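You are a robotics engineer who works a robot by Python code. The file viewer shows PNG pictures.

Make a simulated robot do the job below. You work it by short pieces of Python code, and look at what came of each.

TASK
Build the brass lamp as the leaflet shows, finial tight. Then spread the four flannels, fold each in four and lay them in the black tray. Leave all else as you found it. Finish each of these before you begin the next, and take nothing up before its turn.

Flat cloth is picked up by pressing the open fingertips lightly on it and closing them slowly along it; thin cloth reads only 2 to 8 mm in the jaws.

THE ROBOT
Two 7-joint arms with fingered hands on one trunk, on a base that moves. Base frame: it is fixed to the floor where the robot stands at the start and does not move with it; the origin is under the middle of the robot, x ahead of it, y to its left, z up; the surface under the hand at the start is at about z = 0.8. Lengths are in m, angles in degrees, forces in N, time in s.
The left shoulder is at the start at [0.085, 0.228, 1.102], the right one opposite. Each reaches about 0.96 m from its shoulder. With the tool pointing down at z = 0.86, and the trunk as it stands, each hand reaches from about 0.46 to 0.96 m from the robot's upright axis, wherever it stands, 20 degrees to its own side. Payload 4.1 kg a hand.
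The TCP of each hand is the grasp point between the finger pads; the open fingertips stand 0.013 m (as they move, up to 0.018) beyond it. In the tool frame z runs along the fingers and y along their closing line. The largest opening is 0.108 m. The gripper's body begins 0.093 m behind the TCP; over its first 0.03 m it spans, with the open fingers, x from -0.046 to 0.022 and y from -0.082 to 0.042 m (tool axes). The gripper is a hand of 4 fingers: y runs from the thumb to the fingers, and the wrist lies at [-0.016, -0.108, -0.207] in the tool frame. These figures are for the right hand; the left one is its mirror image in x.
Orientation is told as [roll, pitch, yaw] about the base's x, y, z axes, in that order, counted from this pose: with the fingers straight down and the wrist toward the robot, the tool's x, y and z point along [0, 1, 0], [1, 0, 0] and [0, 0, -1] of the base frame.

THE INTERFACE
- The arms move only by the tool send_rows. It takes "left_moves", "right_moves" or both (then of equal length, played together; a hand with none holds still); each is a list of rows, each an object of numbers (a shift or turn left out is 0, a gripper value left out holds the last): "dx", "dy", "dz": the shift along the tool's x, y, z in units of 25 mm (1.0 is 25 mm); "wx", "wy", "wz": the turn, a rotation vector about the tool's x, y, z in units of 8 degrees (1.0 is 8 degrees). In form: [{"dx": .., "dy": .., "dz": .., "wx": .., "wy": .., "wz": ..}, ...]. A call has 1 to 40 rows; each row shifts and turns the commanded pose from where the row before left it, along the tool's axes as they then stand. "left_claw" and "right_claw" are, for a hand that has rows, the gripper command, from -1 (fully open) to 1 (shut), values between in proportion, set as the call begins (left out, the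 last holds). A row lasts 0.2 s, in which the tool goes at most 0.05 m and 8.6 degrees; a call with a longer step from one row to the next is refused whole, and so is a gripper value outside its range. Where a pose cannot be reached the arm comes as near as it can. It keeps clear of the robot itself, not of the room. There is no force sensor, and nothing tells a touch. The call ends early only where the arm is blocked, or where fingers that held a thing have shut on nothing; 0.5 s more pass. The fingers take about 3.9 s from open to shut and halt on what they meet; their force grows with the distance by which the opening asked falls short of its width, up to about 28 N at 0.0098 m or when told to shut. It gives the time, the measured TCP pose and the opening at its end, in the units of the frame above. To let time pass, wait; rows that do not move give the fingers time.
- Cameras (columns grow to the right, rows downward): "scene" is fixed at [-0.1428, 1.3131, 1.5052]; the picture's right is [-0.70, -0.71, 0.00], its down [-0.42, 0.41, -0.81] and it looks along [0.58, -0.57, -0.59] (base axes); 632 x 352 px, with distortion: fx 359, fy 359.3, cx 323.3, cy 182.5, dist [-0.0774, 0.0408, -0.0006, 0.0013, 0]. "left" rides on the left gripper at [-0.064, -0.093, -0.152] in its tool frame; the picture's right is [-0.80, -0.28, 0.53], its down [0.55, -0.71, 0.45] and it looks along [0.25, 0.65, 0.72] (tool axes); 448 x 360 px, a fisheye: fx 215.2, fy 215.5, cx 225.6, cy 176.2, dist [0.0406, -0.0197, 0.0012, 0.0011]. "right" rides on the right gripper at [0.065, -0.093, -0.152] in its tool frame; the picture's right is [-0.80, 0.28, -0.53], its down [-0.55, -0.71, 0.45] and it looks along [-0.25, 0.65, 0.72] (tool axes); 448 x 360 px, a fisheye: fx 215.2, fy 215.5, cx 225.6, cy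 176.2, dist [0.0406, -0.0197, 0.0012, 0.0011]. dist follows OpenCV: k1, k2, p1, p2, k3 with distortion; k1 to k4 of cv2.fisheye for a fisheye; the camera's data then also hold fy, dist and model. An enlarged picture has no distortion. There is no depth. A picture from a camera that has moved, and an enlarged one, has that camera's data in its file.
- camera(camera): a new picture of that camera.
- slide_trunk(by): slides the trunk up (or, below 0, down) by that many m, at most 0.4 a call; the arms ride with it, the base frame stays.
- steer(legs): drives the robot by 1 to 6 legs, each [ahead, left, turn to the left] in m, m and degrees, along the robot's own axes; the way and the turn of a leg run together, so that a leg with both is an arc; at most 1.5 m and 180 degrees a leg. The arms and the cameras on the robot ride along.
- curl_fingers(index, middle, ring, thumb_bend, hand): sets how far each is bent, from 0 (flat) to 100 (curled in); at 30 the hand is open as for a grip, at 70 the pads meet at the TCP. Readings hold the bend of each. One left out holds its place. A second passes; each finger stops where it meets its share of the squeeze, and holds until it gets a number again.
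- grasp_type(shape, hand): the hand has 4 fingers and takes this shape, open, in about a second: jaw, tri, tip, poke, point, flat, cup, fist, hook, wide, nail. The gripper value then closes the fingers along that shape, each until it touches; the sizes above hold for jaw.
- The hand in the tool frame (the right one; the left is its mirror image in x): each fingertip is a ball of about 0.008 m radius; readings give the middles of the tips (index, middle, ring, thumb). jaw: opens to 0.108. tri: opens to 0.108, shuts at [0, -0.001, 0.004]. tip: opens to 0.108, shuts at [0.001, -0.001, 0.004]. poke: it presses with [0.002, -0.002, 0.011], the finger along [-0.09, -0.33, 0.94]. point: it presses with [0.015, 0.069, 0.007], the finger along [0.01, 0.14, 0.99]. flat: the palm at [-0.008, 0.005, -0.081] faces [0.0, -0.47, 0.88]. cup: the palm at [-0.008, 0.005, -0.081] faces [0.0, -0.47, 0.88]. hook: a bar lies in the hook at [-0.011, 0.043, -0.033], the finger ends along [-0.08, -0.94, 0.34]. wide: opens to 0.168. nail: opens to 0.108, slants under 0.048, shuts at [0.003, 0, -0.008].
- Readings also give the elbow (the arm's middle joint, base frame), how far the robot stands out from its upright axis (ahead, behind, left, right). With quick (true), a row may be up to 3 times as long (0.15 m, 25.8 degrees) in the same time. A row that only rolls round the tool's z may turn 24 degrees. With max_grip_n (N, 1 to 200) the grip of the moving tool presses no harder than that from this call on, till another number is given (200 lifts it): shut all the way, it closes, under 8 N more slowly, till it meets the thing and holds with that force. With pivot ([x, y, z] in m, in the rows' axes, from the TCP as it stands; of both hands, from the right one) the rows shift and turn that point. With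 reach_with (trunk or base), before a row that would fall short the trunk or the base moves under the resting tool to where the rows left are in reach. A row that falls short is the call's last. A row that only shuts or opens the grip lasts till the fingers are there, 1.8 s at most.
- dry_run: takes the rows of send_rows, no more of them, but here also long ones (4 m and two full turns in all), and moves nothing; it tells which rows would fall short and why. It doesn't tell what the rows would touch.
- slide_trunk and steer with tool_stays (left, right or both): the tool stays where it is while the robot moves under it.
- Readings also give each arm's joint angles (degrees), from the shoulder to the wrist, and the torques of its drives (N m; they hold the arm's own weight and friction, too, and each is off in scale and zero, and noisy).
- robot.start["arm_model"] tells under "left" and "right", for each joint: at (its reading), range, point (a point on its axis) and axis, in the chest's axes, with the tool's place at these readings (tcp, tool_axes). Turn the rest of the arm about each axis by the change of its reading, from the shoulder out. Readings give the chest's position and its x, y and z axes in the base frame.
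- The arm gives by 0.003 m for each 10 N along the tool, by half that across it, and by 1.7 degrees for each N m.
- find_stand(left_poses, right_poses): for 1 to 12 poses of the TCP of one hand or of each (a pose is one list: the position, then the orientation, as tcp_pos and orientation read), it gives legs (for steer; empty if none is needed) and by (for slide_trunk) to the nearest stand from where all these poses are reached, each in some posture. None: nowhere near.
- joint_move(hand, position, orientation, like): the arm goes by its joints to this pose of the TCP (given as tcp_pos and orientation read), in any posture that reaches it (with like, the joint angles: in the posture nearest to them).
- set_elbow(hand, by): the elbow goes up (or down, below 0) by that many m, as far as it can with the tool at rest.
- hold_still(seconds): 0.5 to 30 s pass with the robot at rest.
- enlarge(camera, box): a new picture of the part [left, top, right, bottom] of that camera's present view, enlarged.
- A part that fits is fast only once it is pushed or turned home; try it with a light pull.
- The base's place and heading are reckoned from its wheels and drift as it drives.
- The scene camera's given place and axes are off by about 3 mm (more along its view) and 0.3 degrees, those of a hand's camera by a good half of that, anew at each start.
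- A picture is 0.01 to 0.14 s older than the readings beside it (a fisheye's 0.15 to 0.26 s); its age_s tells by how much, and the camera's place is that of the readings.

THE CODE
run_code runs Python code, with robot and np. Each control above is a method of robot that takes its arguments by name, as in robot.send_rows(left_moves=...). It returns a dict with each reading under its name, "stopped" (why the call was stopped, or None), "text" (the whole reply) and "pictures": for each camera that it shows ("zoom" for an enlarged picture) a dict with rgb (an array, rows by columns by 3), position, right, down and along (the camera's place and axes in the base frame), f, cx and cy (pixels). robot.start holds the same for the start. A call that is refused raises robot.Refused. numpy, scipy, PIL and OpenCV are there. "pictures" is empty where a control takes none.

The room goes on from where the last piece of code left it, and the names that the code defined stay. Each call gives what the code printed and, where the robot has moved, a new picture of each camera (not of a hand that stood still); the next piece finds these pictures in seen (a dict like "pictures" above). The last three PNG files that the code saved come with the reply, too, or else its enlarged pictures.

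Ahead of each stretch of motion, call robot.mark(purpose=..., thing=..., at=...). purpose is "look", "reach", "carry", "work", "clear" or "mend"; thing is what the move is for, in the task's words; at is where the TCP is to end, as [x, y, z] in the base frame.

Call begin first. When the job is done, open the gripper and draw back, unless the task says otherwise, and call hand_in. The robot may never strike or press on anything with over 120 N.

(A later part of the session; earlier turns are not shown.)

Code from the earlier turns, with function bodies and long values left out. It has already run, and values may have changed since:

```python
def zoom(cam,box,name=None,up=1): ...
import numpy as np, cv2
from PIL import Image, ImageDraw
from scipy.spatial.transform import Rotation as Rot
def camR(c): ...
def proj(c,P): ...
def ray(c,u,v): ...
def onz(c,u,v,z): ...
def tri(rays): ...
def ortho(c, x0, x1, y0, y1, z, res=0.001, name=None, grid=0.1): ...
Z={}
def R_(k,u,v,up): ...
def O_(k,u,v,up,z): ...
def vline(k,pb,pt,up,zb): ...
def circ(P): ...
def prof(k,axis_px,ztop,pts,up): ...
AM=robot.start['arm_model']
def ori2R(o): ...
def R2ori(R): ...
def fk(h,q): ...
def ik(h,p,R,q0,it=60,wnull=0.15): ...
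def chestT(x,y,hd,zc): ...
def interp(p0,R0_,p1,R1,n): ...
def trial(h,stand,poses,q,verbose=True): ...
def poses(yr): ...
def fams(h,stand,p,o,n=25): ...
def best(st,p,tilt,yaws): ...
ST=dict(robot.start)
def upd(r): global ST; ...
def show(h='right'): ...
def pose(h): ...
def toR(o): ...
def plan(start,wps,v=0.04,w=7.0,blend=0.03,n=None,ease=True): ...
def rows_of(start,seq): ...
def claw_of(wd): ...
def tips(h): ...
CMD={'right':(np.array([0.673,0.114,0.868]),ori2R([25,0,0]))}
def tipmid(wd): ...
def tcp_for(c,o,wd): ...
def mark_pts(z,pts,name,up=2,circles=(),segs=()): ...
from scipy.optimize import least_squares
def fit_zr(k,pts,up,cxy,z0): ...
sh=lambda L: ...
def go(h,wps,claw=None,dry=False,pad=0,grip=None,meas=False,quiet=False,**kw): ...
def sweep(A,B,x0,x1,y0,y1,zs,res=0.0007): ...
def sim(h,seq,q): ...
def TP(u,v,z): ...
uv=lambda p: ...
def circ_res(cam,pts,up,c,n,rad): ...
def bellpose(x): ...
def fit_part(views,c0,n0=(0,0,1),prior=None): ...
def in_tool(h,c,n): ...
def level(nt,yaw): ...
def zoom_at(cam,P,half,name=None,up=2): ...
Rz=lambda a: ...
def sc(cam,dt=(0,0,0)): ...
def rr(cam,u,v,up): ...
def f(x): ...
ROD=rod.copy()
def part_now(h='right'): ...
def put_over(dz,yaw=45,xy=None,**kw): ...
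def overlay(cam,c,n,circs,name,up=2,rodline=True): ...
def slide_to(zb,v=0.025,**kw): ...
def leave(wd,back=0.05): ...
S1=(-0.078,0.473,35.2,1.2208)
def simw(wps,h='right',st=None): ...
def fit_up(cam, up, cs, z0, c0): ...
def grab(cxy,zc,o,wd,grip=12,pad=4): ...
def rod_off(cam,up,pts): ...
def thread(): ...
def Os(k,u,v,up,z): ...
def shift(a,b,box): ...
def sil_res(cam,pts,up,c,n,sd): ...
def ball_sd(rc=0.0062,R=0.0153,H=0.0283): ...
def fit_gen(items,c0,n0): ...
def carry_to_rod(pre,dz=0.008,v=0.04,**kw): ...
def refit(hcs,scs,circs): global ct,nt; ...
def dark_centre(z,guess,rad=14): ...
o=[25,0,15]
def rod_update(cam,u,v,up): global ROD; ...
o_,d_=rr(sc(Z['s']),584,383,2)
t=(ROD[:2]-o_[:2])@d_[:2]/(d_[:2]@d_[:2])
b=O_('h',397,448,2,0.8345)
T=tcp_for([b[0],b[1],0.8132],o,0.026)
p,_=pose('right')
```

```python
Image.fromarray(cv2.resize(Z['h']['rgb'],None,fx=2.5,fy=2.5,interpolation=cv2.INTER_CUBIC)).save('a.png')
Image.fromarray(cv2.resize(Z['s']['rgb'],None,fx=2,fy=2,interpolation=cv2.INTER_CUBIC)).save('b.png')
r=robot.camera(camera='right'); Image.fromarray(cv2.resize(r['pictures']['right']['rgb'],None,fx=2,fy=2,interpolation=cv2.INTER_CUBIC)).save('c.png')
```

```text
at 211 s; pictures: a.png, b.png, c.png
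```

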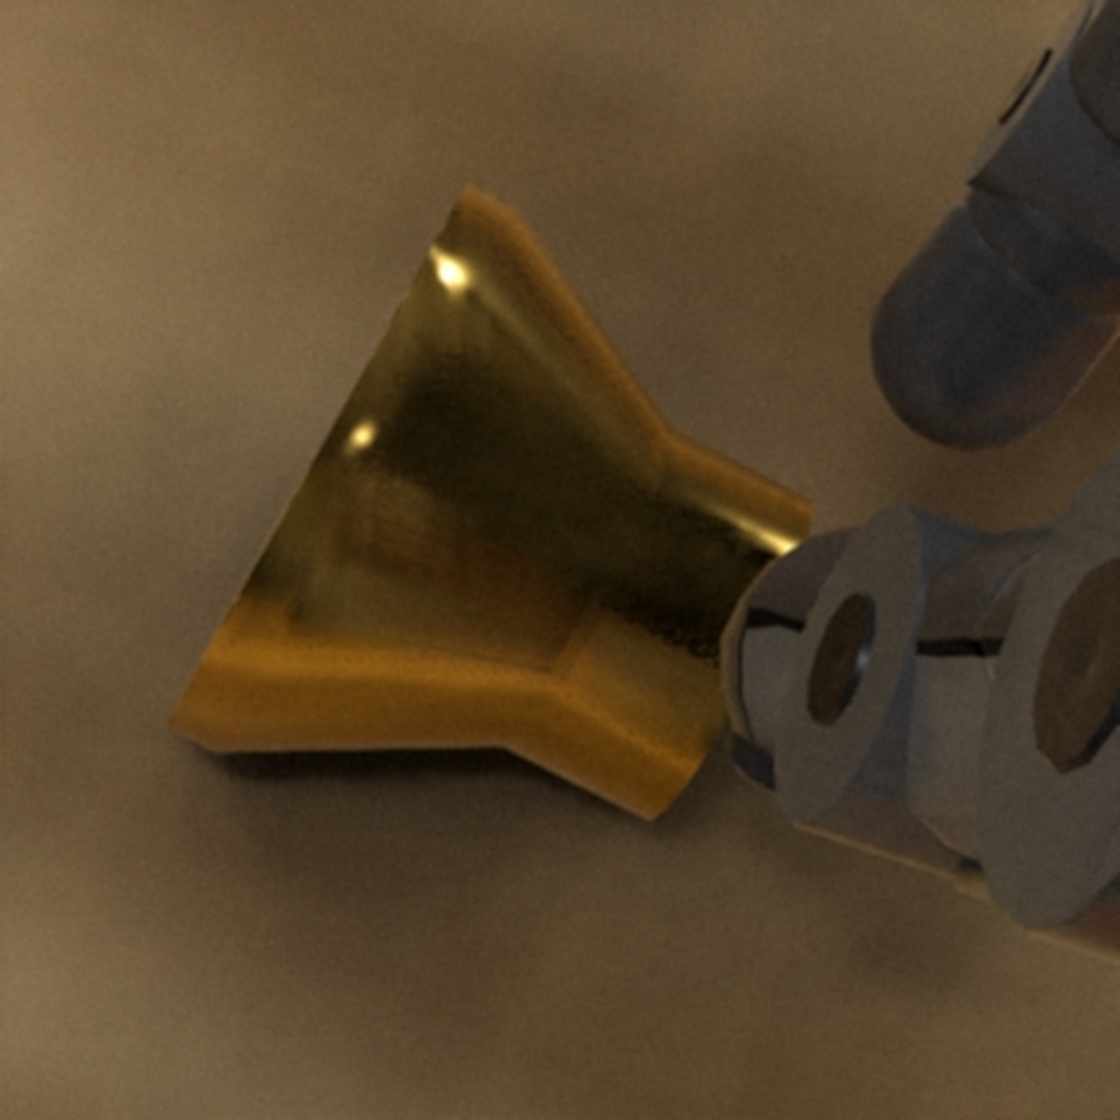

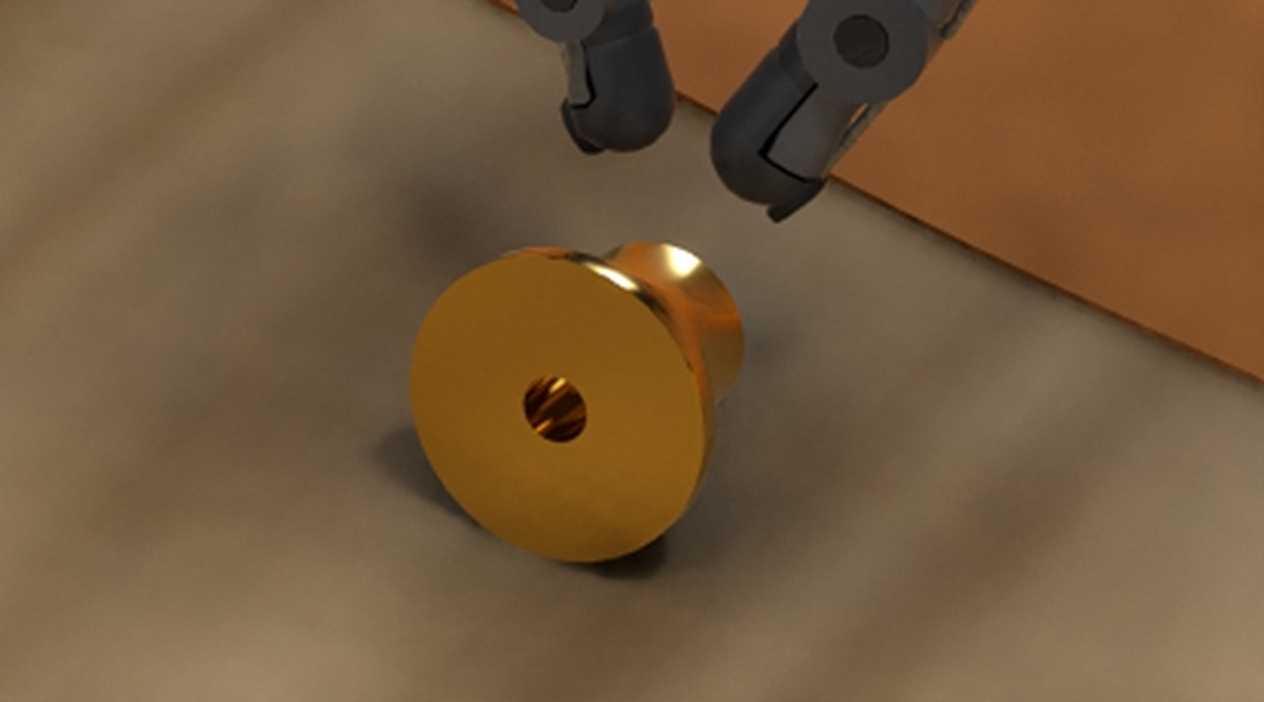

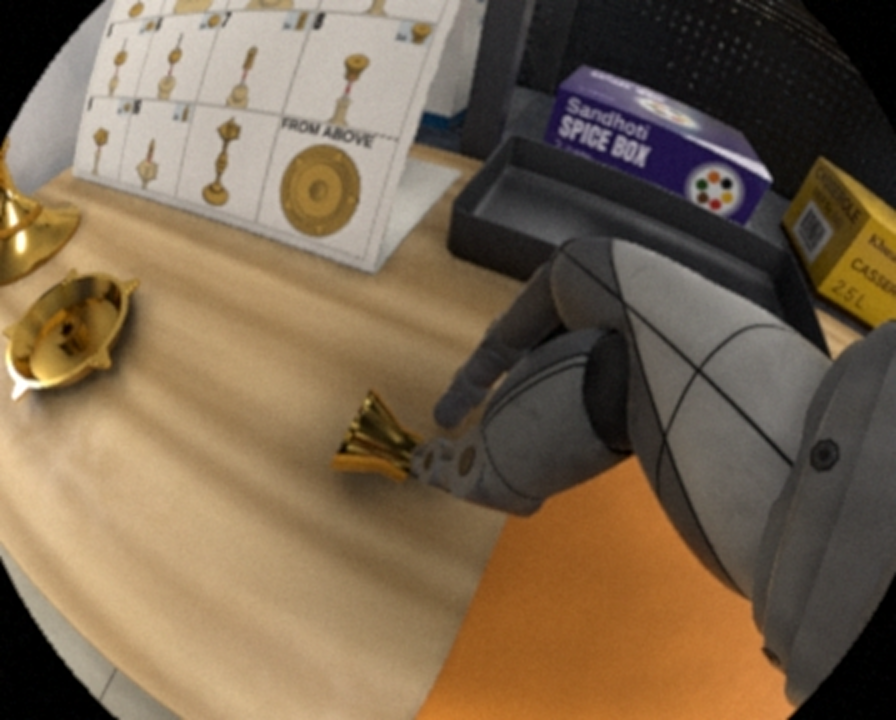

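```python
cam=Z['h']
def cup_model(x):
    cx,cy,az,rt,rf,H,hw=x
    hb=H-0.003
    inc=np.arctan2(rt-rf,hb)
    n=np.array([np.cos(az)*np.cos(inc),np.sin(az)*np.cos(inc),np.sin(inc)])
    c=np.array([cx,cy,0.8005+rf*np.cos(inc)])
    return c,n,inc
def resf(x):
    cx,cy,az,rt,rf,H,hw=x
    c,n,inc=cup_model(x); out=[]
    for (h,rad,pts) in [(H,rt,[(468,186),(170,722)]),(H-0.003,rt,[(517,212),(215,751)]),(hw,rf,[(668,430),(508,746)]),(0,rf,[(810,503),(654,821)])]:
        cc=c+n*h; o=np.array(cam['position']); v=cc-o; s=np.cross(n,v); s/=np.linalg.norm(s)
        P=np.array([cc+s*rad,cc-s*rad]); uvp=(proj(cam,P)+0.5)*2.5-0.5
        if uvp[0,1]>uvp[1,1]: uvp=uvp[::-1]
        out+=list((uvp-np.array(pts)).ravel())
    return out
s=least_squares(resf,[0.335,0.65,np.radians(100),0.0213,0.0125,0.034,0.012],x_scale=[1,1,30,1,1,1,1])
print(s.x.round(4),np.degrees(s.x[2]),np.round(s.fun,1)); cupc,cupn,inc=cup_model(s.x); print(cupc,cupn,np.degrees(inc))
overlay(cam,cupc,cupn,[(0,s.x[4]),(s.x[6],s.x[4]),(s.x[5],s.x[3])],'a',2.5,False)
overlay(sc(Z['s']),cupc,cupn,[(0,s.x[4]),(s.x[6],s.x[4]),(s.x[5],s.x[3])],'b',2,False)
z=zoom('right',[100,0,230,130],'c',2.5)
print(AM['right']['range'])
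```

```text
[0.3425 0.6563 1.8173 0.0221 0.013  0.0344 0.0124] 104.12613136814262 [ 6.2  3.4  4.6  5.8 -8.  -4.1 -3.1 -4.7  2.4  0.3 -2.2 -0.5  1.4  1.4
 -1.3 -1.5]
[0.3425 0.6563 0.8129] [-0.2343  0.9308  0.2805] 16.291252629335514
[[-66.0, 170.0], [-23.0, 147.0], [-147.0, 147.0], [2.0, 144.0], [-164.0, 164.0], [-115.0, 115.0], [-172.0, 172.0]]
at 211 s; pictures: a.png, b.png, c.png
```

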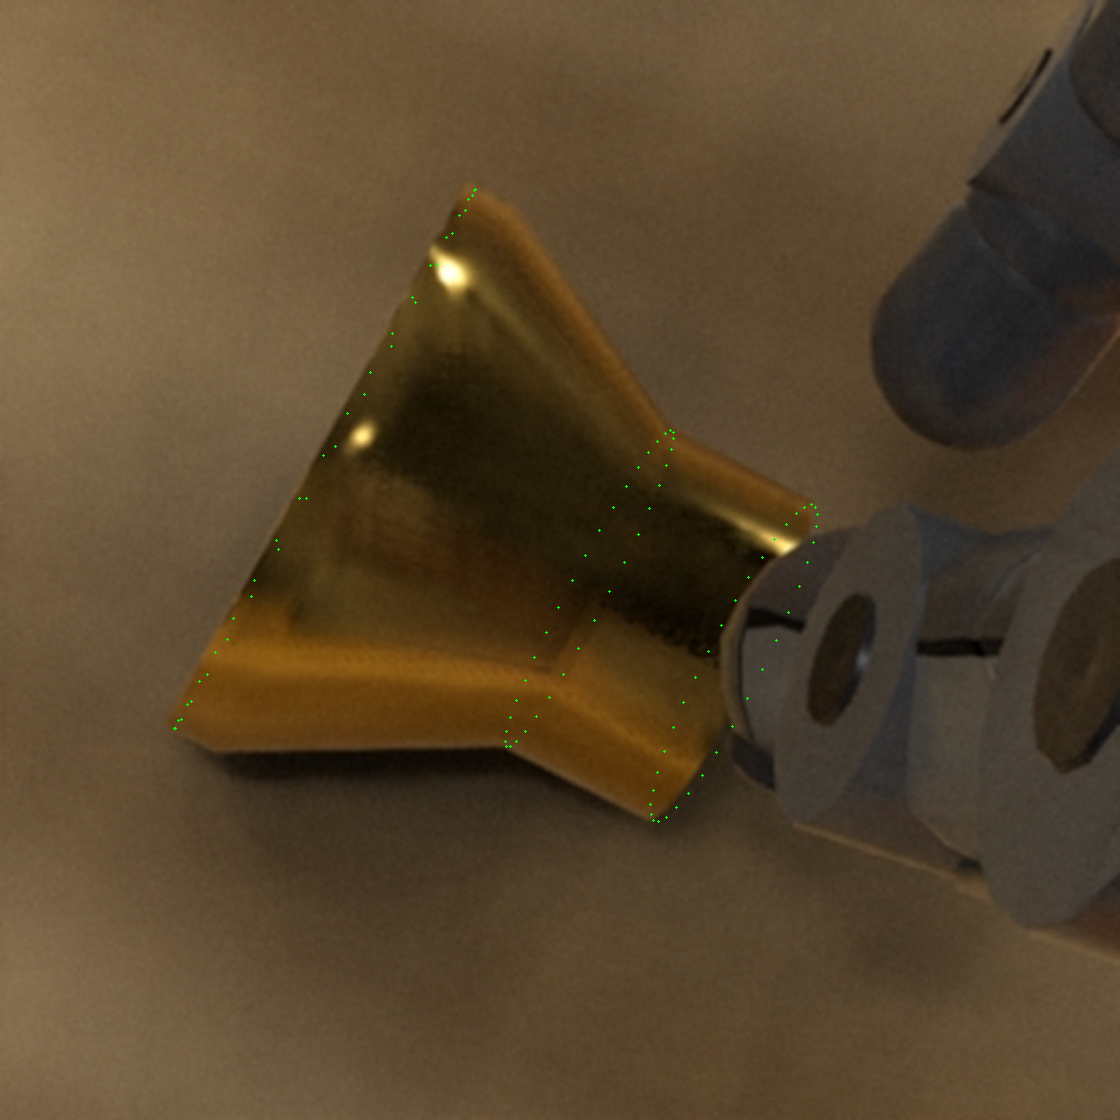

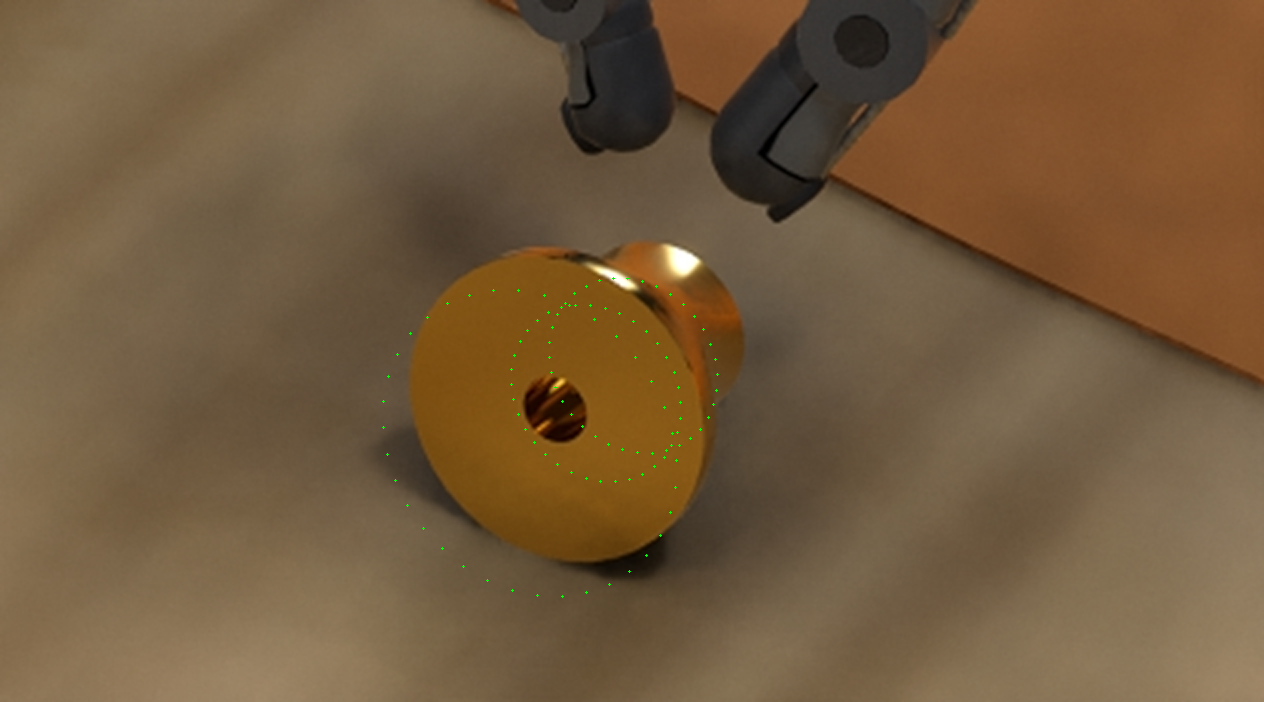

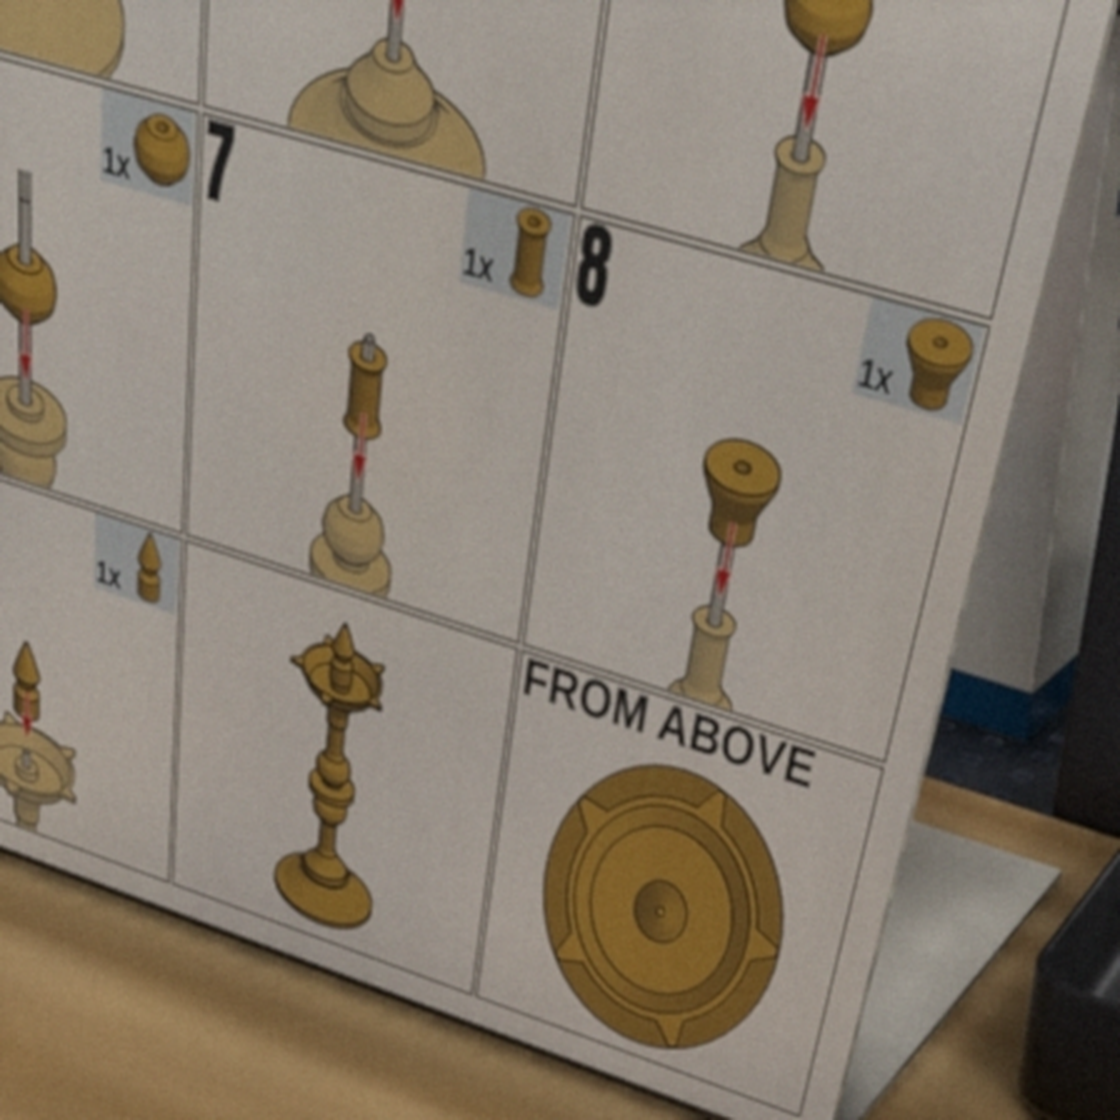

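```python
T=tips('right'); print(T.round(4))
cs=sc(Z['s'])
print((proj(cs,T[[0,3]])+0.5)*2-0.5)
print((proj(Z['h'],T[[0,3]])+0.5)*2.5-0.5)
top=cupc+cupn*0.0344
print((proj(cs,np.array([top]))+0.5)*2-0.5)
```

```text
[[0.357  0.6496 0.8417]
 [0.3495 0.6138 0.8869]
 [0.3506 0.5944 0.8885]
 [0.3377 0.6442 0.8421]]
[[600.8137 139.1882]
 [731.0019 183.8357]]
[[958.4367 376.5728]
 [874.9461 619.3709]]
[[527.704  443.5278]]
at 211 s; pictures: none, as the robot has not moved
```

```python
show('right')
g=cupc+cupn*0.0075; print(g)
for roll in (-10,-15,-20):
    o=[roll,0,14.1]; R=ori2R(o); print(roll,'rel tilt',np.degrees(np.arccos(-(R[:,2]@cupn))).round(1),'y.n',(R[:,1]@cupn).round(3))
o=[-14,0,14.1]; R=ori2R(o)
Tg=tcp_for(g,o,0.02); print(Tg)
wps=[(Tg-R[:,2]*0.04,o),(Tg,o)]
go('right',wps,dry=True); simw(wps)
nt_=R.T@cupn; ct_=R.T@(cupc-Tg); print(nt_,ct_)
Rl=level(nt_,45); end=ROD+[0,0,0.008]-Rl@ct_; print(R2ori(Rl),end)
wps2=wps+[(Tg+[0,0,0.03],o),([0.34,0.76,0.98],level(nt_,25)),([0.32,0.93,1.10],level(nt_,40)),(end,Rl),(end-[0,0,0.071],Rl)]
go('right',wps2,dry=True); simw(wps2)
```

```text
t 210.7 right pos [0.3455, 0.6435, 0.8448] ori [24.8, 0.2, 15.0] w 0.0059 bend [65.0, 93.0, 95.0, 72.0]
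  tips [[0.0014, 0.0127, 0.004], [-0.0093, -0.004, -0.0507], [-0.0259, -0.0079, -0.0601], [0.0013, -0.0073, 0.0036]]
  q [107.0, 17.1, -139.5, 136.4, -162.1, 75.7, 19.9] elbow [0.406, 0.589, 1.324] chest [-0.0782, 0.4757, 1.2175]
[0.3408 0.6633 0.8151]
-10 rel tilt 63.7 y.n -0.0
-15 rel tilt 58.7 y.n -0.0
-20 rel tilt 53.7 y.n -0.0
[0.3405 0.6643 0.8188]
8 rows: every row is in reach
right fingertips at the last pose, as now bent (base frame): [[0.354, 0.666, 0.814], [0.337, 0.665, 0.87], [0.337, 0.65, 0.883], [0.335, 0.662, 0.815]]
worst (7, 0, array([ 107.,   18., -137.,  134., -157.,   72.,   14.])) end [ 108.   10. -129.  109. -111.   67.  -37.] e0.000 el [0.37 0.62 1.32] wr [0.23 0.67 1.02]
[ 0.8635 -0.0004 -0.5044] [-0.0066  0.      0.0077]
[59.7087  0.0251 45.    ] [0.2781 1.0787 1.093 ]
30 rows: every row is in reach
right fingertips at the last pose, as now bent (base frame): [[0.285, 1.089, 1.021], [0.31, 1.04, 1.04], [0.32, 1.025, 1.029], [0.272, 1.075, 1.022]]
worst (1, 16, array([  81.,   55.,  -94.,  136., -163.,   60.,  -24.])) end [  81.   17.  -77.   70. -122.   19.  -81.] e0.000 el [0.43 0.56 1.18] wr [0.33 0.87 1.11]
at 211 s; pictures: scene
```

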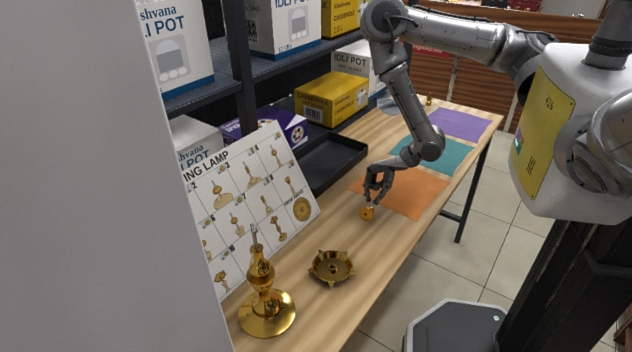

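```python
robot.mark(purpose='mend',thing='flared cup of the lamp, lying on its side',at=list(Tg))
Tg=tcp_for(g,o,0.03)
r=go('right',[(Tg+[0,0,0.035],o),(Tg+[0,0,0.001],o)],claw=claw_of(0.048),v=0.012,w=5,blend=0.008)
T=tips('right'); print(T[[0,3]].round(4), 'mid-g mm',((T[0]+T[3])/2-g)*1000)
Z['h']=zoom('right',[165,180,255,270],'a',2); Z['s']=zoom('scene',[345,192,391,226],'b',2)
overlay(Z['h'],cupc,cupn,[(0,0.013),(0.0124,0.013),(0.0344,0.022)],'a',2,False)
```

```text
err mm [ 1.  -0.7 -0.4] deg [0.15 0.24 0.1 ] torq [19.82, 6.63, 4.63, -1.44, 0.27, 0.76, 0.06]
t 214.2 right pos [0.3414, 0.6641, 0.8194] ori [-13.8, 0.2, 14.2] w 0.0452 bend [52.0, 93.0, 95.0, 53.0]
  tips [[0.0, 0.0308, 0.0034], [-0.0093, -0.004, -0.0507], [-0.0259, -0.0079, -0.0601], [-0.0027, -0.0313, 0.0025]]
  q [105.6, 13.6, -125.8, 110.7, -113.0, 71.3, -37.6] elbow [0.39, 0.609, 1.311] chest [-0.0782, 0.476, 1.2175]
[[0.3714 0.6709 0.816 ]
 [0.3118 0.6533 0.8177]] mid-g mm [ 0.8929 -1.2076  1.8079]
at 214 s; pictures: scene, right, b.png, a.png
```

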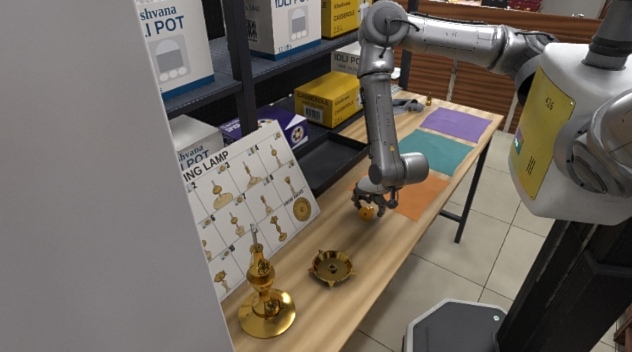

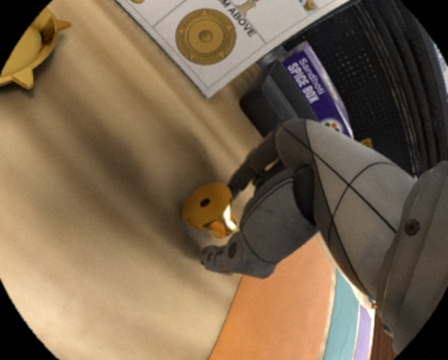

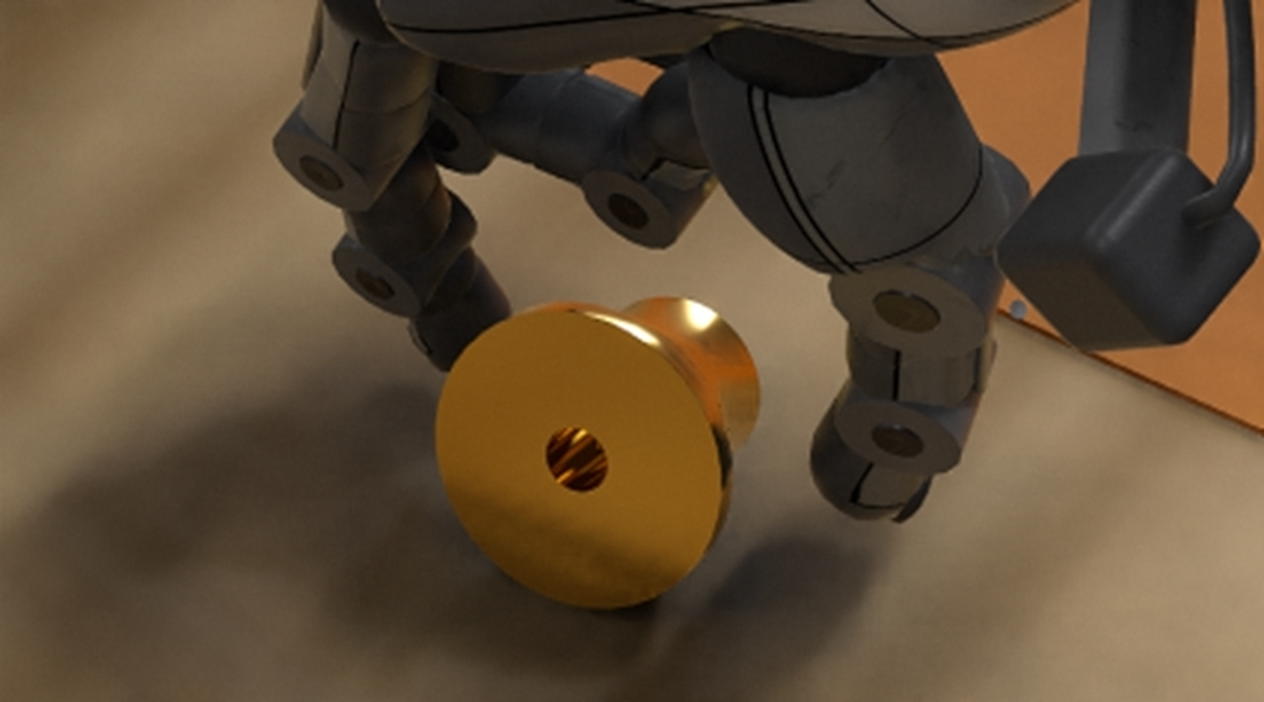

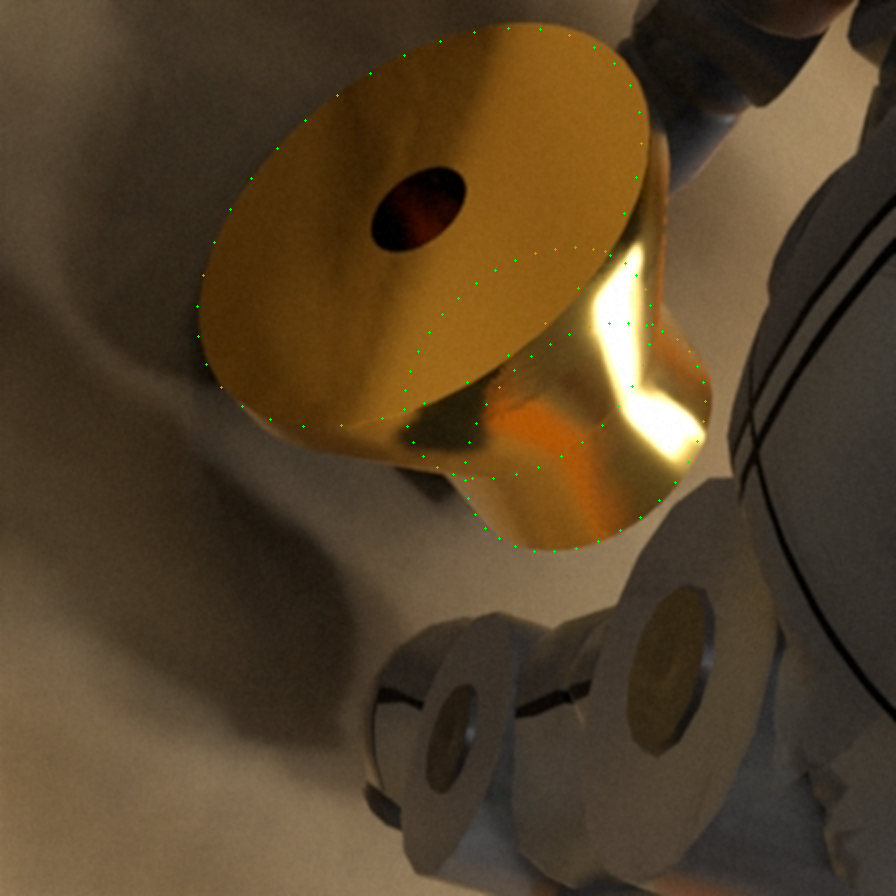

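```python
g=cupc+cupn*0.008
grab(g[:2],g[2]-0.001,o,0.02,grip=20,pad=8)
T=tips('right'); print('tips h mm',((T[[0,3]]-cupc)@cupn*1000).round(1))
Z['h']=zoom('right',[165,180,255,270],'a',2); Z['s']=zoom('scene',[345,192,391,226],'b',2)
overlay(Z['h'],cupc,cupn,[(0,0.013),(0.0124,0.013),(0.0344,0.022)],'a',2,False)
```

```text
shift mm [-1.   0.7 -1.4]
err mm [ 1.2 -0.8 -1. ] deg [0.05 0.22 0.1 ] torq [20.03, 7.11, 5.22, -1.37, 0.31, 0.79, 0.05]
w 0.0175 tips [[0.3437, 0.6709, 0.816], [0.3346, 0.6647, 0.8168]]
tips h mm [14.1 10.8]
at 217 s; pictures: scene, right, b.png, a.png
```

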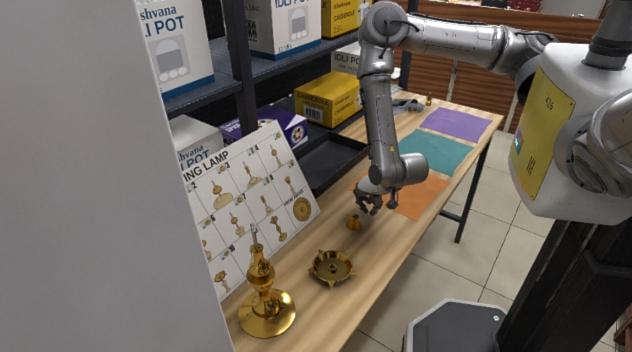

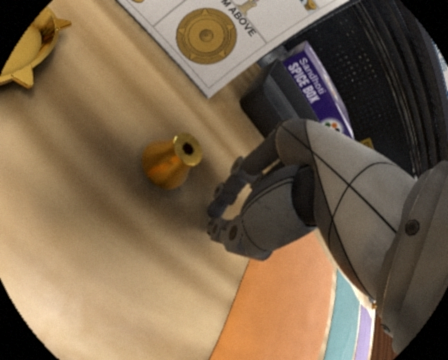

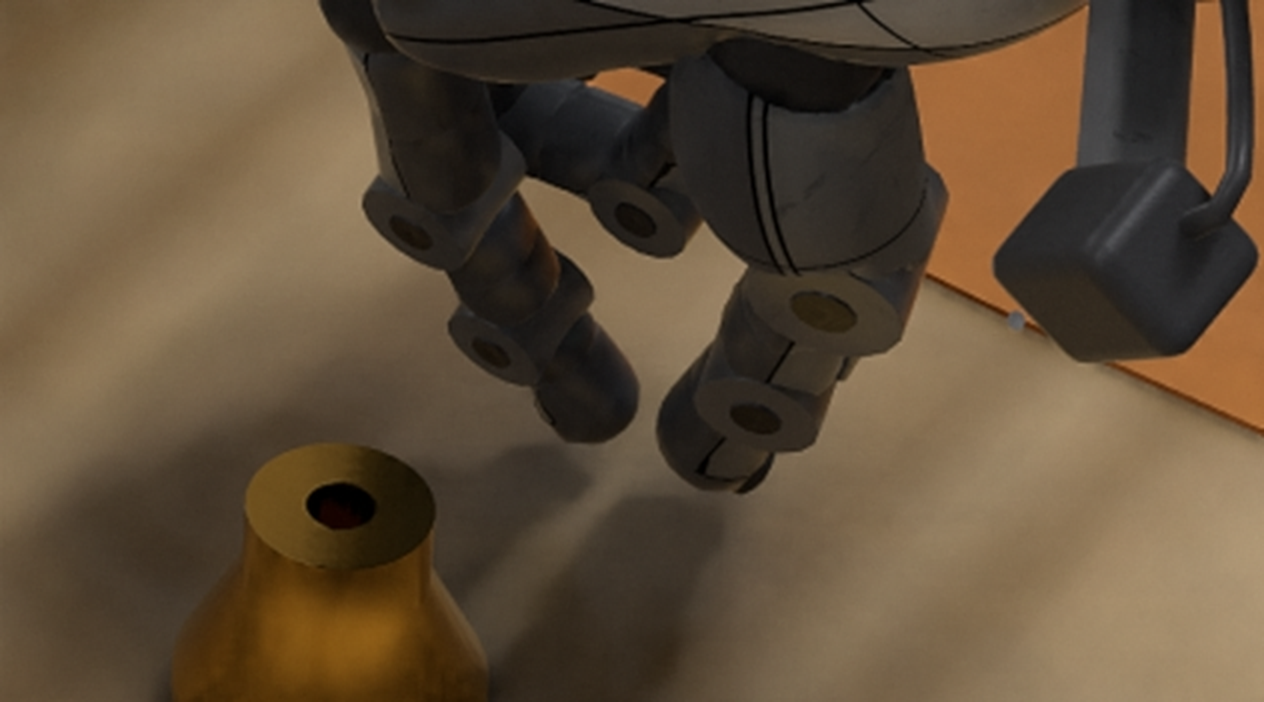

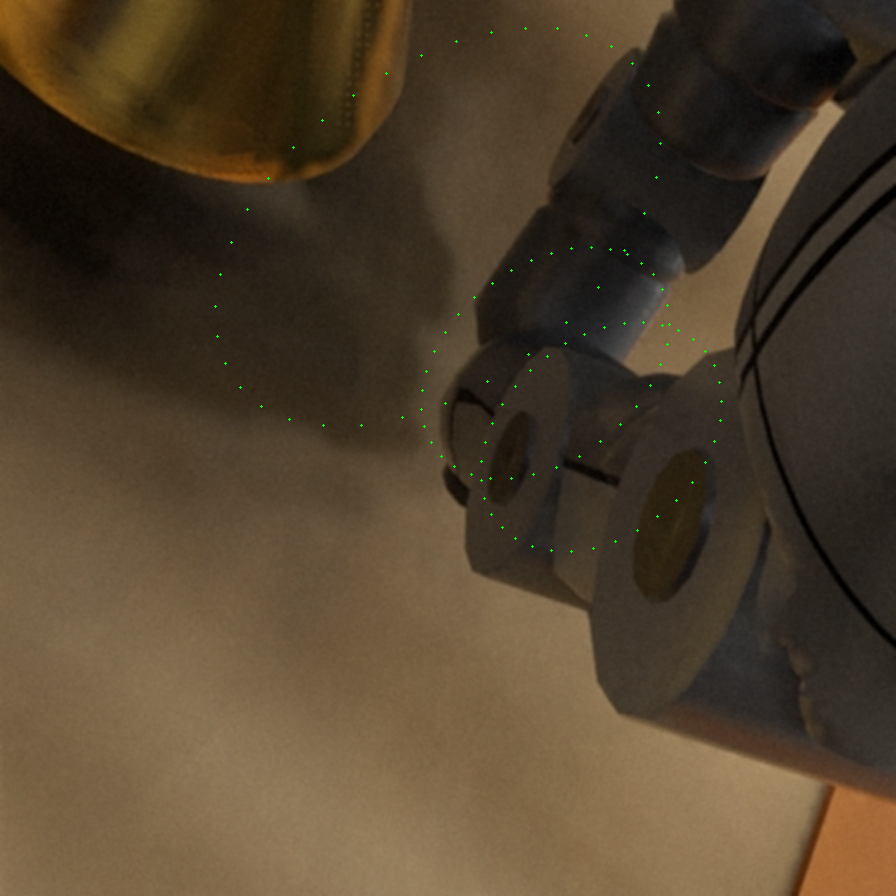

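```python
Z['h']=zoom('right',[135,120,215,200],'a',2.5); Z['s']=zoom('scene',[333,205,379,239],'b',2)
r=upd(robot.dry_run(right_moves=[{}])) if False else None
print({k:ST[k] for k in ST if k.startswith('right')})
```

```text
{'right_tcp_pos': [0.3406, 0.6647, 0.8174], 'right_orientation': [-13.9, 0.2, 14.2], 'right_width': 0.0175, 'right_shape': 'tip', 'right_bend': [72.0, 99.0, 100.0, 65.0], 'right_fingertips': [[0.0054, 0.0045, 0.0001], [-0.0088, -0.0039, -0.0605], [-0.0276, -0.0057, -0.0679], [0.0016, -0.0058, 0.0002]], 'right_joint angles': [105.4, 13.3, -125.8, 110.4, -113.1, 71.4, -37.5], 'right_joint torques': [20.03, 7.11, 5.22, -1.37, 0.31, 0.79, 0.05], 'right_elbow': [0.389, 0.611, 1.308], "right joints allow a turn about the tool's z of": [260.0, -150.0]}
at 217 s; pictures: a.png, b.png
```

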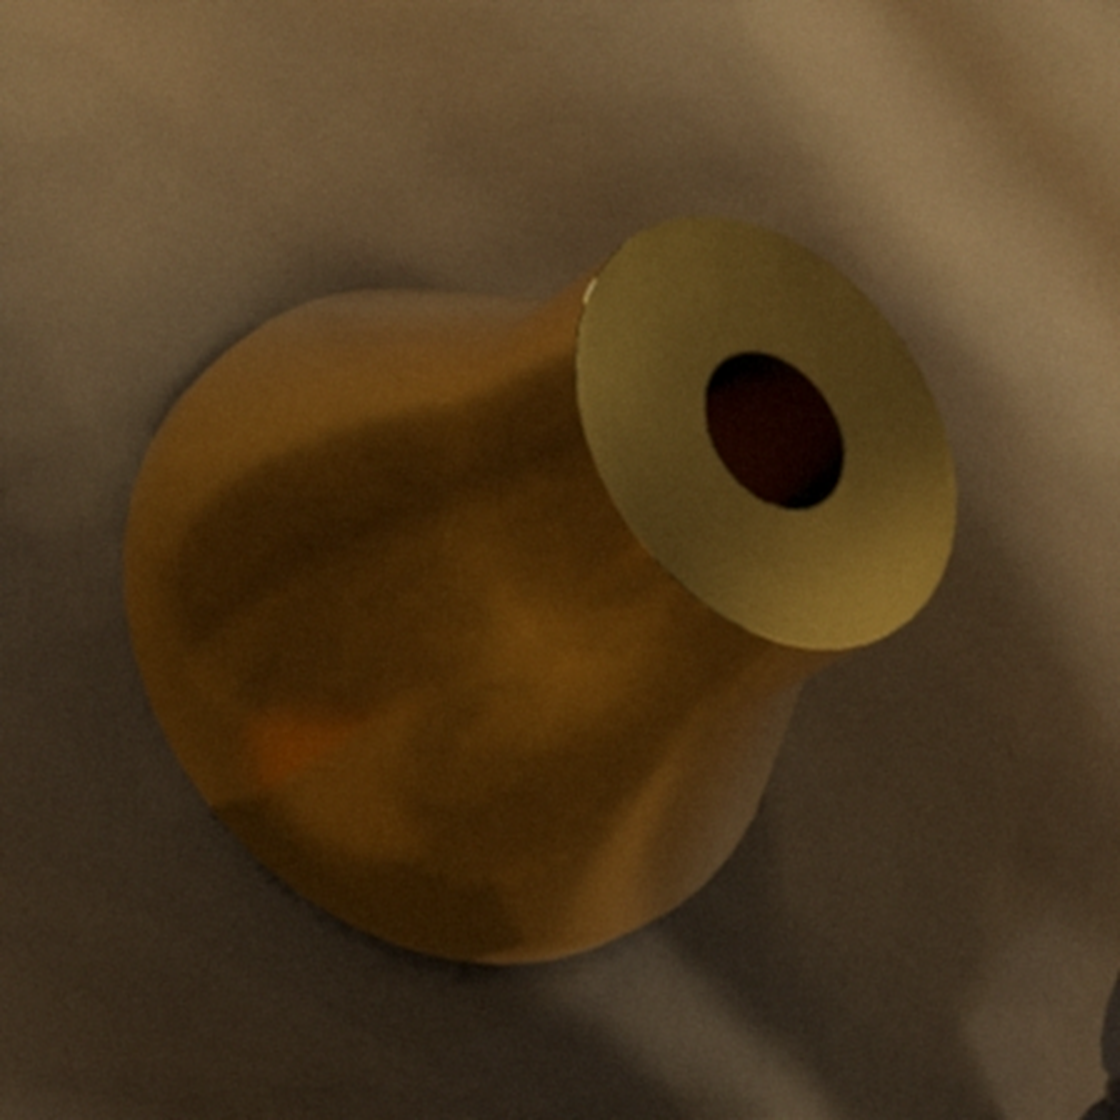

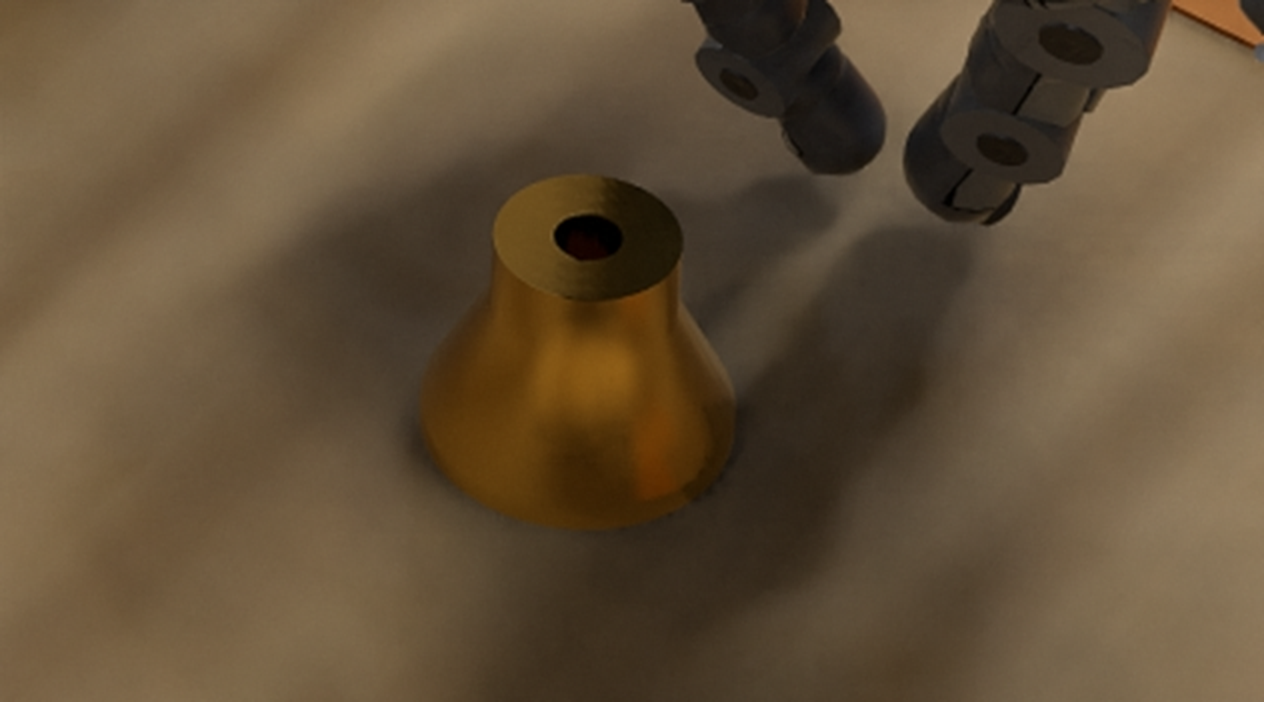

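```python
pc=O_('h',775,430,2.5,0.8349); print(pc)
print('foot r',[round(1000*np.linalg.norm(O_('h',u,v,2.5,0.8349)-pc),1) for u,v in [(700,215),(956,490),(830,650),(577,370)]])
print('base r',[round(1000*np.linalg.norm((O_('h',u,v,2.5,0.8005)-pc)[:2]),1) for u,v in [(124,570),(500,965),(250,860)]])
print('rim contact was',(cupc+cupn*0.0314)[:2], 'scene',Os('s',588-27,237+35,2,0.8349))
gc=np.r_[pc[:2],0.8349-0.006]
def Rz_(a): return Rot.from_euler('z',a,degrees=True).as_matrix()
c_,Rc_=chestT(*S1)
def simq(seq,q,h='right',verbose=False):
    out=[]
    for p_,R_m in seq:
        q,e,m=ik(h,Rc_.T@(p_-c_),Rc_.T@R_m,q,it=16,wnull=0.08)
        P=fk(h,q)[2]@Rc_.T+c_
        out.append((q.copy(),e,m,P[3],P[5]))
    return out
for yaw in (20,40,60,80,100):
    o=[-60,0,yaw]; R=ori2R(o); Tg=tcp_for(gc,o,0.02)
    seq=plan(CMD['right'],[(CMD['right'][0]+[0,0,0.05],None),(Tg-R[:,2]*0.04,o),(Tg,o)])
    out=simq(seq,np.array(ST['right_joint angles'])); q,e,m,el,wr=out[-1]
    print(yaw,q.round(),'e%.3f'%e,'m',round(min(x[2] for x in out)),el.round(2),wr.round(2))
```

```text
[0.3419 0.7318 0.8349]
foot r [np.float64(13.4), np.float64(13.4), np.float64(13.4), np.float64(13.1)]
base r [np.float64(22.6), np.float64(22.6), np.float64(23.0)]
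rim contact was [0.3352 0.6855] scene [0.3411 0.7309 0.8349]
20 [  96.   -9. -124.   63.  -97.  103.  -96.] e0.000 m 12 [0.29 0.68 1.2 ] [0.18 0.86 0.95]
40 [ 100.   -9. -125.   79. -107.   97.  -93.] e0.000 m 13 [0.29 0.68 1.23] [0.15 0.8  0.95]
60 [ 103.   -9. -127.   94. -121.   93.  -89.] e0.000 m 12 [0.28 0.69 1.25] [0.14 0.73 0.95]
80 [ 105.  -10. -131.  107. -137.   92.  -85.] e0.000 m 11 [0.27 0.69 1.26] [0.15 0.66 0.95]
100 [ 106.   -9. -138.  119. -157.   94.  -82.] e0.000 m 7 [0.28 0.69 1.26] [0.19 0.59 0.95]
at 217 s; pictures: none, as the robot has not moved
```

```python
pc=np.array([0.3417,0.7315,0.8349]); gc=np.r_[pc[:2],0.8349-0.006]
o=[-60,0,55]; R=ori2R(o); zh=R[:,2].copy(); zh[2]=0; zh/=np.linalg.norm(zh)
Tg=tcp_for(gc-zh*0.001,o,0.022); print(Tg)
w1=[(CMD['right'][0]+[0,0.005,0.05],[-22,0,20]),(Tg+[0,0,0.04],o),(Tg,o)]
go('right',w1,dry=True)
nt_=R.T@np.array([0,0,-1.]); ct_=R.T@(pc-Tg); print(nt_,ct_)
for yf in (10,25,45):
    Rl=level(nt_,yf); end=ROD+[0,0,0.008]-Rl@ct_
    w2=w1+[(Tg+[0,0,0.02],o),(Tg+[0,0,0.05],[30,0,45]),([0.33,0.80,0.98],[85,0,30]),([0.31,0.93,1.09],level(nt_,yf)),(end,Rl),(end-[0,0,0.071],Rl)]
    seq=plan(CMD['right'],w2); out=simq(seq,np.array(ST['right_joint angles']))
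    print(yf,R2ori(Rl).round(),'minmargin',round(min(x[2] for x in out)),'maxerr %.3f'%max(x[1] for x in out))
    for k in range(0,len(out),6): print('  ',k,out[k][0].round(),out[k][3].round(2),out[k][4].round(2))
    print('  end',out[-1][0].round(),out[-1][3].round(2),out[-1][4].round(2))
```

```text
[0.338  0.7341 0.8307]
11 rows: every row is in reach
right fingertips at the last pose, as now bent (base frame): [[0.347, 0.738, 0.827], [0.304, 0.752, 0.864], [0.303, 0.748, 0.884], [0.335, 0.724, 0.828]]
[0.866 0.    0.5  ] [-0.0059  0.      0.0018]
10 [120.   0.  10.] minmargin 9 maxerr 0.000
   0 [ 105.   14. -123.  109. -111.   75.  -44.] [0.39 0.6  1.31] [0.22 0.68 1.04]
   6 [ 109.   -1. -122.   98. -110.   89.  -78.] [0.31 0.67 1.3 ] [0.16 0.74 1.02]
   12 [ 107.    1. -121.  101. -120.   87.  -81.] [0.32 0.66 1.29] [0.16 0.73 1.01]
   18 [  99.   30. -110.  119. -139.   67.  -65.] [0.46 0.52 1.31] [0.26 0.65 1.07]
   24 [  63.   56.  -79.  123. -150.   42.  -71.] [0.51 0.29 1.16] [0.35 0.57 1.05]
   30 [  21.   39.  -36.  116. -142.   23.  -92.] [0.37 0.23 0.94] [0.35 0.56 0.99]
   36 [  10.   -5.  -27.   98. -135.   -2. -121.] [0.16 0.41 0.85] [0.25 0.71 0.97]
   42 [  40.  -12.  -47.   50. -114.  -43. -119.] [0.23 0.56 0.94] [0.2  0.89 0.92]
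  end [  42.  -12.  -52.   46. -111.  -47. -116.] [0.24 0.56 0.95] [0.2  0.89 0.9 ]
25 [120.   0.  25.] minmargin 13 maxerr 0.000
   0 [ 105.   14. -123.  109. -111.   75.  -44.] [0.39 0.6  1.32] [0.22 0.68 1.04]
   6 [ 109.   -1. -122.   98. -110.   89.  -78.] [0.31 0.67 1.3 ] [0.16 0.74 1.01]
   12 [ 107.    1. -121.  101. -120.   87.  -81.] [0.33 0.66 1.3 ] [0.16 0.72 1.01]
   18 [  98.   31. -110.  119. -139.   67.  -65.] [0.46 0.51 1.31] [0.27 0.64 1.07]
   24 [  62.   56.  -78.  123. -151.   41.  -71.] [0.5  0.29 1.16] [0.35 0.57 1.05]
   30 [  20.   38.  -36.  116. -141.   22.  -92.] [0.37 0.23 0.94] [0.35 0.56 0.99]
   36 [  25.    7.  -38.   91. -123.  -11. -110.] [0.28 0.41 0.88] [0.28 0.73 0.97]
   42 [  49.   -3.  -61.   48. -112.  -41.  -98.] [0.3  0.56 0.97] [0.25 0.88 0.9 ]
  end [  49.   -3.  -61.   48. -112.  -41.  -98.] [0.3  0.56 0.97] [0.25 0.88 0.9 ]
45 [120.   0.  45.] minmargin 13 maxerr 0.000
   0 [ 105.   14. -123.  109. -111.   75.  -44.] [0.39 0.6  1.31] [0.22 0.68 1.04]
   6 [ 109.   -1. -122.   98. -110.   89.  -78.] [0.31 0.67 1.3 ] [0.16 0.74 1.02]
   12 [ 107.    0. -121.  101. -119.   87.  -82.] [0.32 0.66 1.29] [0.16 0.73 1.01]
   18 [  99.   30. -111.  119. -139.   68.  -66.] [0.46 0.52 1.31] [0.26 0.65 1.07]
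   24 [  65.   55.  -81.  123. -150.   42.  -71.] [0.51 0.3  1.17] [0.35 0.57 1.05]
   30 [  22.   40.  -37.  116. -142.   24.  -91.] [0.38 0.23 0.95] [0.35 0.56 1.  ]
   36 [  47.   30.  -63.   89. -114.  -24.  -85.] [0.44 0.38 1.01] [0.36 0.7  0.97]
   42 [  65.    3.  -81.   44. -112.  -45.  -66.] [0.36 0.58 1.05] [0.32 0.88 0.92]
  end [  65.    1.  -84.   39. -112.  -48.  -64.] [0.35 0.59 1.05] [0.32 0.88 0.9 ]
at 217 s; pictures: scene
```

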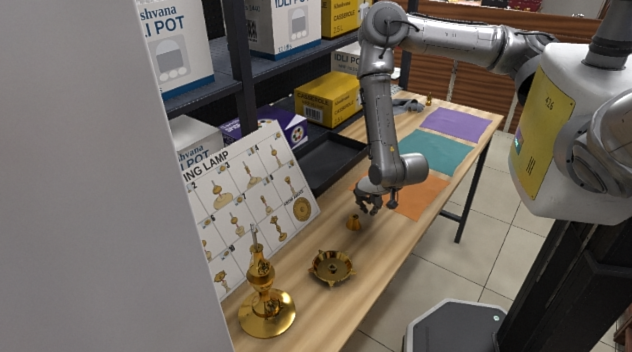

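```python
o=[-62,0,55]; R=ori2R(o); zh=R[:,2].copy(); zh[2]=0; zh/=np.linalg.norm(zh)
Tg=tcp_for(gc-zh*0.001,o,0.022)
robot.mark(purpose='mend',thing='flared cup of the lamp, standing upside down',at=list(Tg))
w1=[(CMD['right'][0]+[0,0.005,0.05],[-22,0,20]),(Tg+[0,0,0.04],o),(Tg+[0,0,0.002],o)]
r=go('right',w1,claw=claw_of(0.046),v=0.02,w=6,blend=0.015)
T=tips('right'); print(T[[0,3]].round(4), 'mid-g mm',((T[0]+T[3])/2-gc)*1000)
Z['h']=zoom('right',[175,190,255,270],'a',2.5); Z['s']=zoom('scene',[333,205,379,239],'b',2)
overlay(Z['h'],pc,np.array([0,0,-1.]),[(0,0.0133),(0.0124,0.0133),(0.0344,0.0226)],'a',2.5,False)
```

```text
err mm [ 0.5 -0.8 -0.4] deg [-0.08  0.06 -0.2 ] torq [18.62, 5.74, 5.8, -1.64, -0.04, 1.06, 0.1]
t 220.6 right pos [0.3385, 0.7333, 0.8322] ori [-62.0, 0.1, 54.8] w 0.0434 bend [52.0, 93.0, 95.0, 54.0]
  tips [[-0.0007, 0.0311, 0.0058], [-0.0093, -0.0041, -0.0512], [-0.0274, -0.008, -0.0601], [-0.0026, -0.0317, 0.003]]
  q [94.9, -3.2, -117.8, 92.6, -127.3, 105.9, -96.2] elbow [0.324, 0.665, 1.207] chest [-0.0787, 0.4764, 1.2166]
[[0.3609 0.7556 0.83  ]
 [0.3234 0.7052 0.8331]] mid-g mm [ 0.434  -1.132   2.6917]
at 221 s; pictures: scene, right, b.png, a.png
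```

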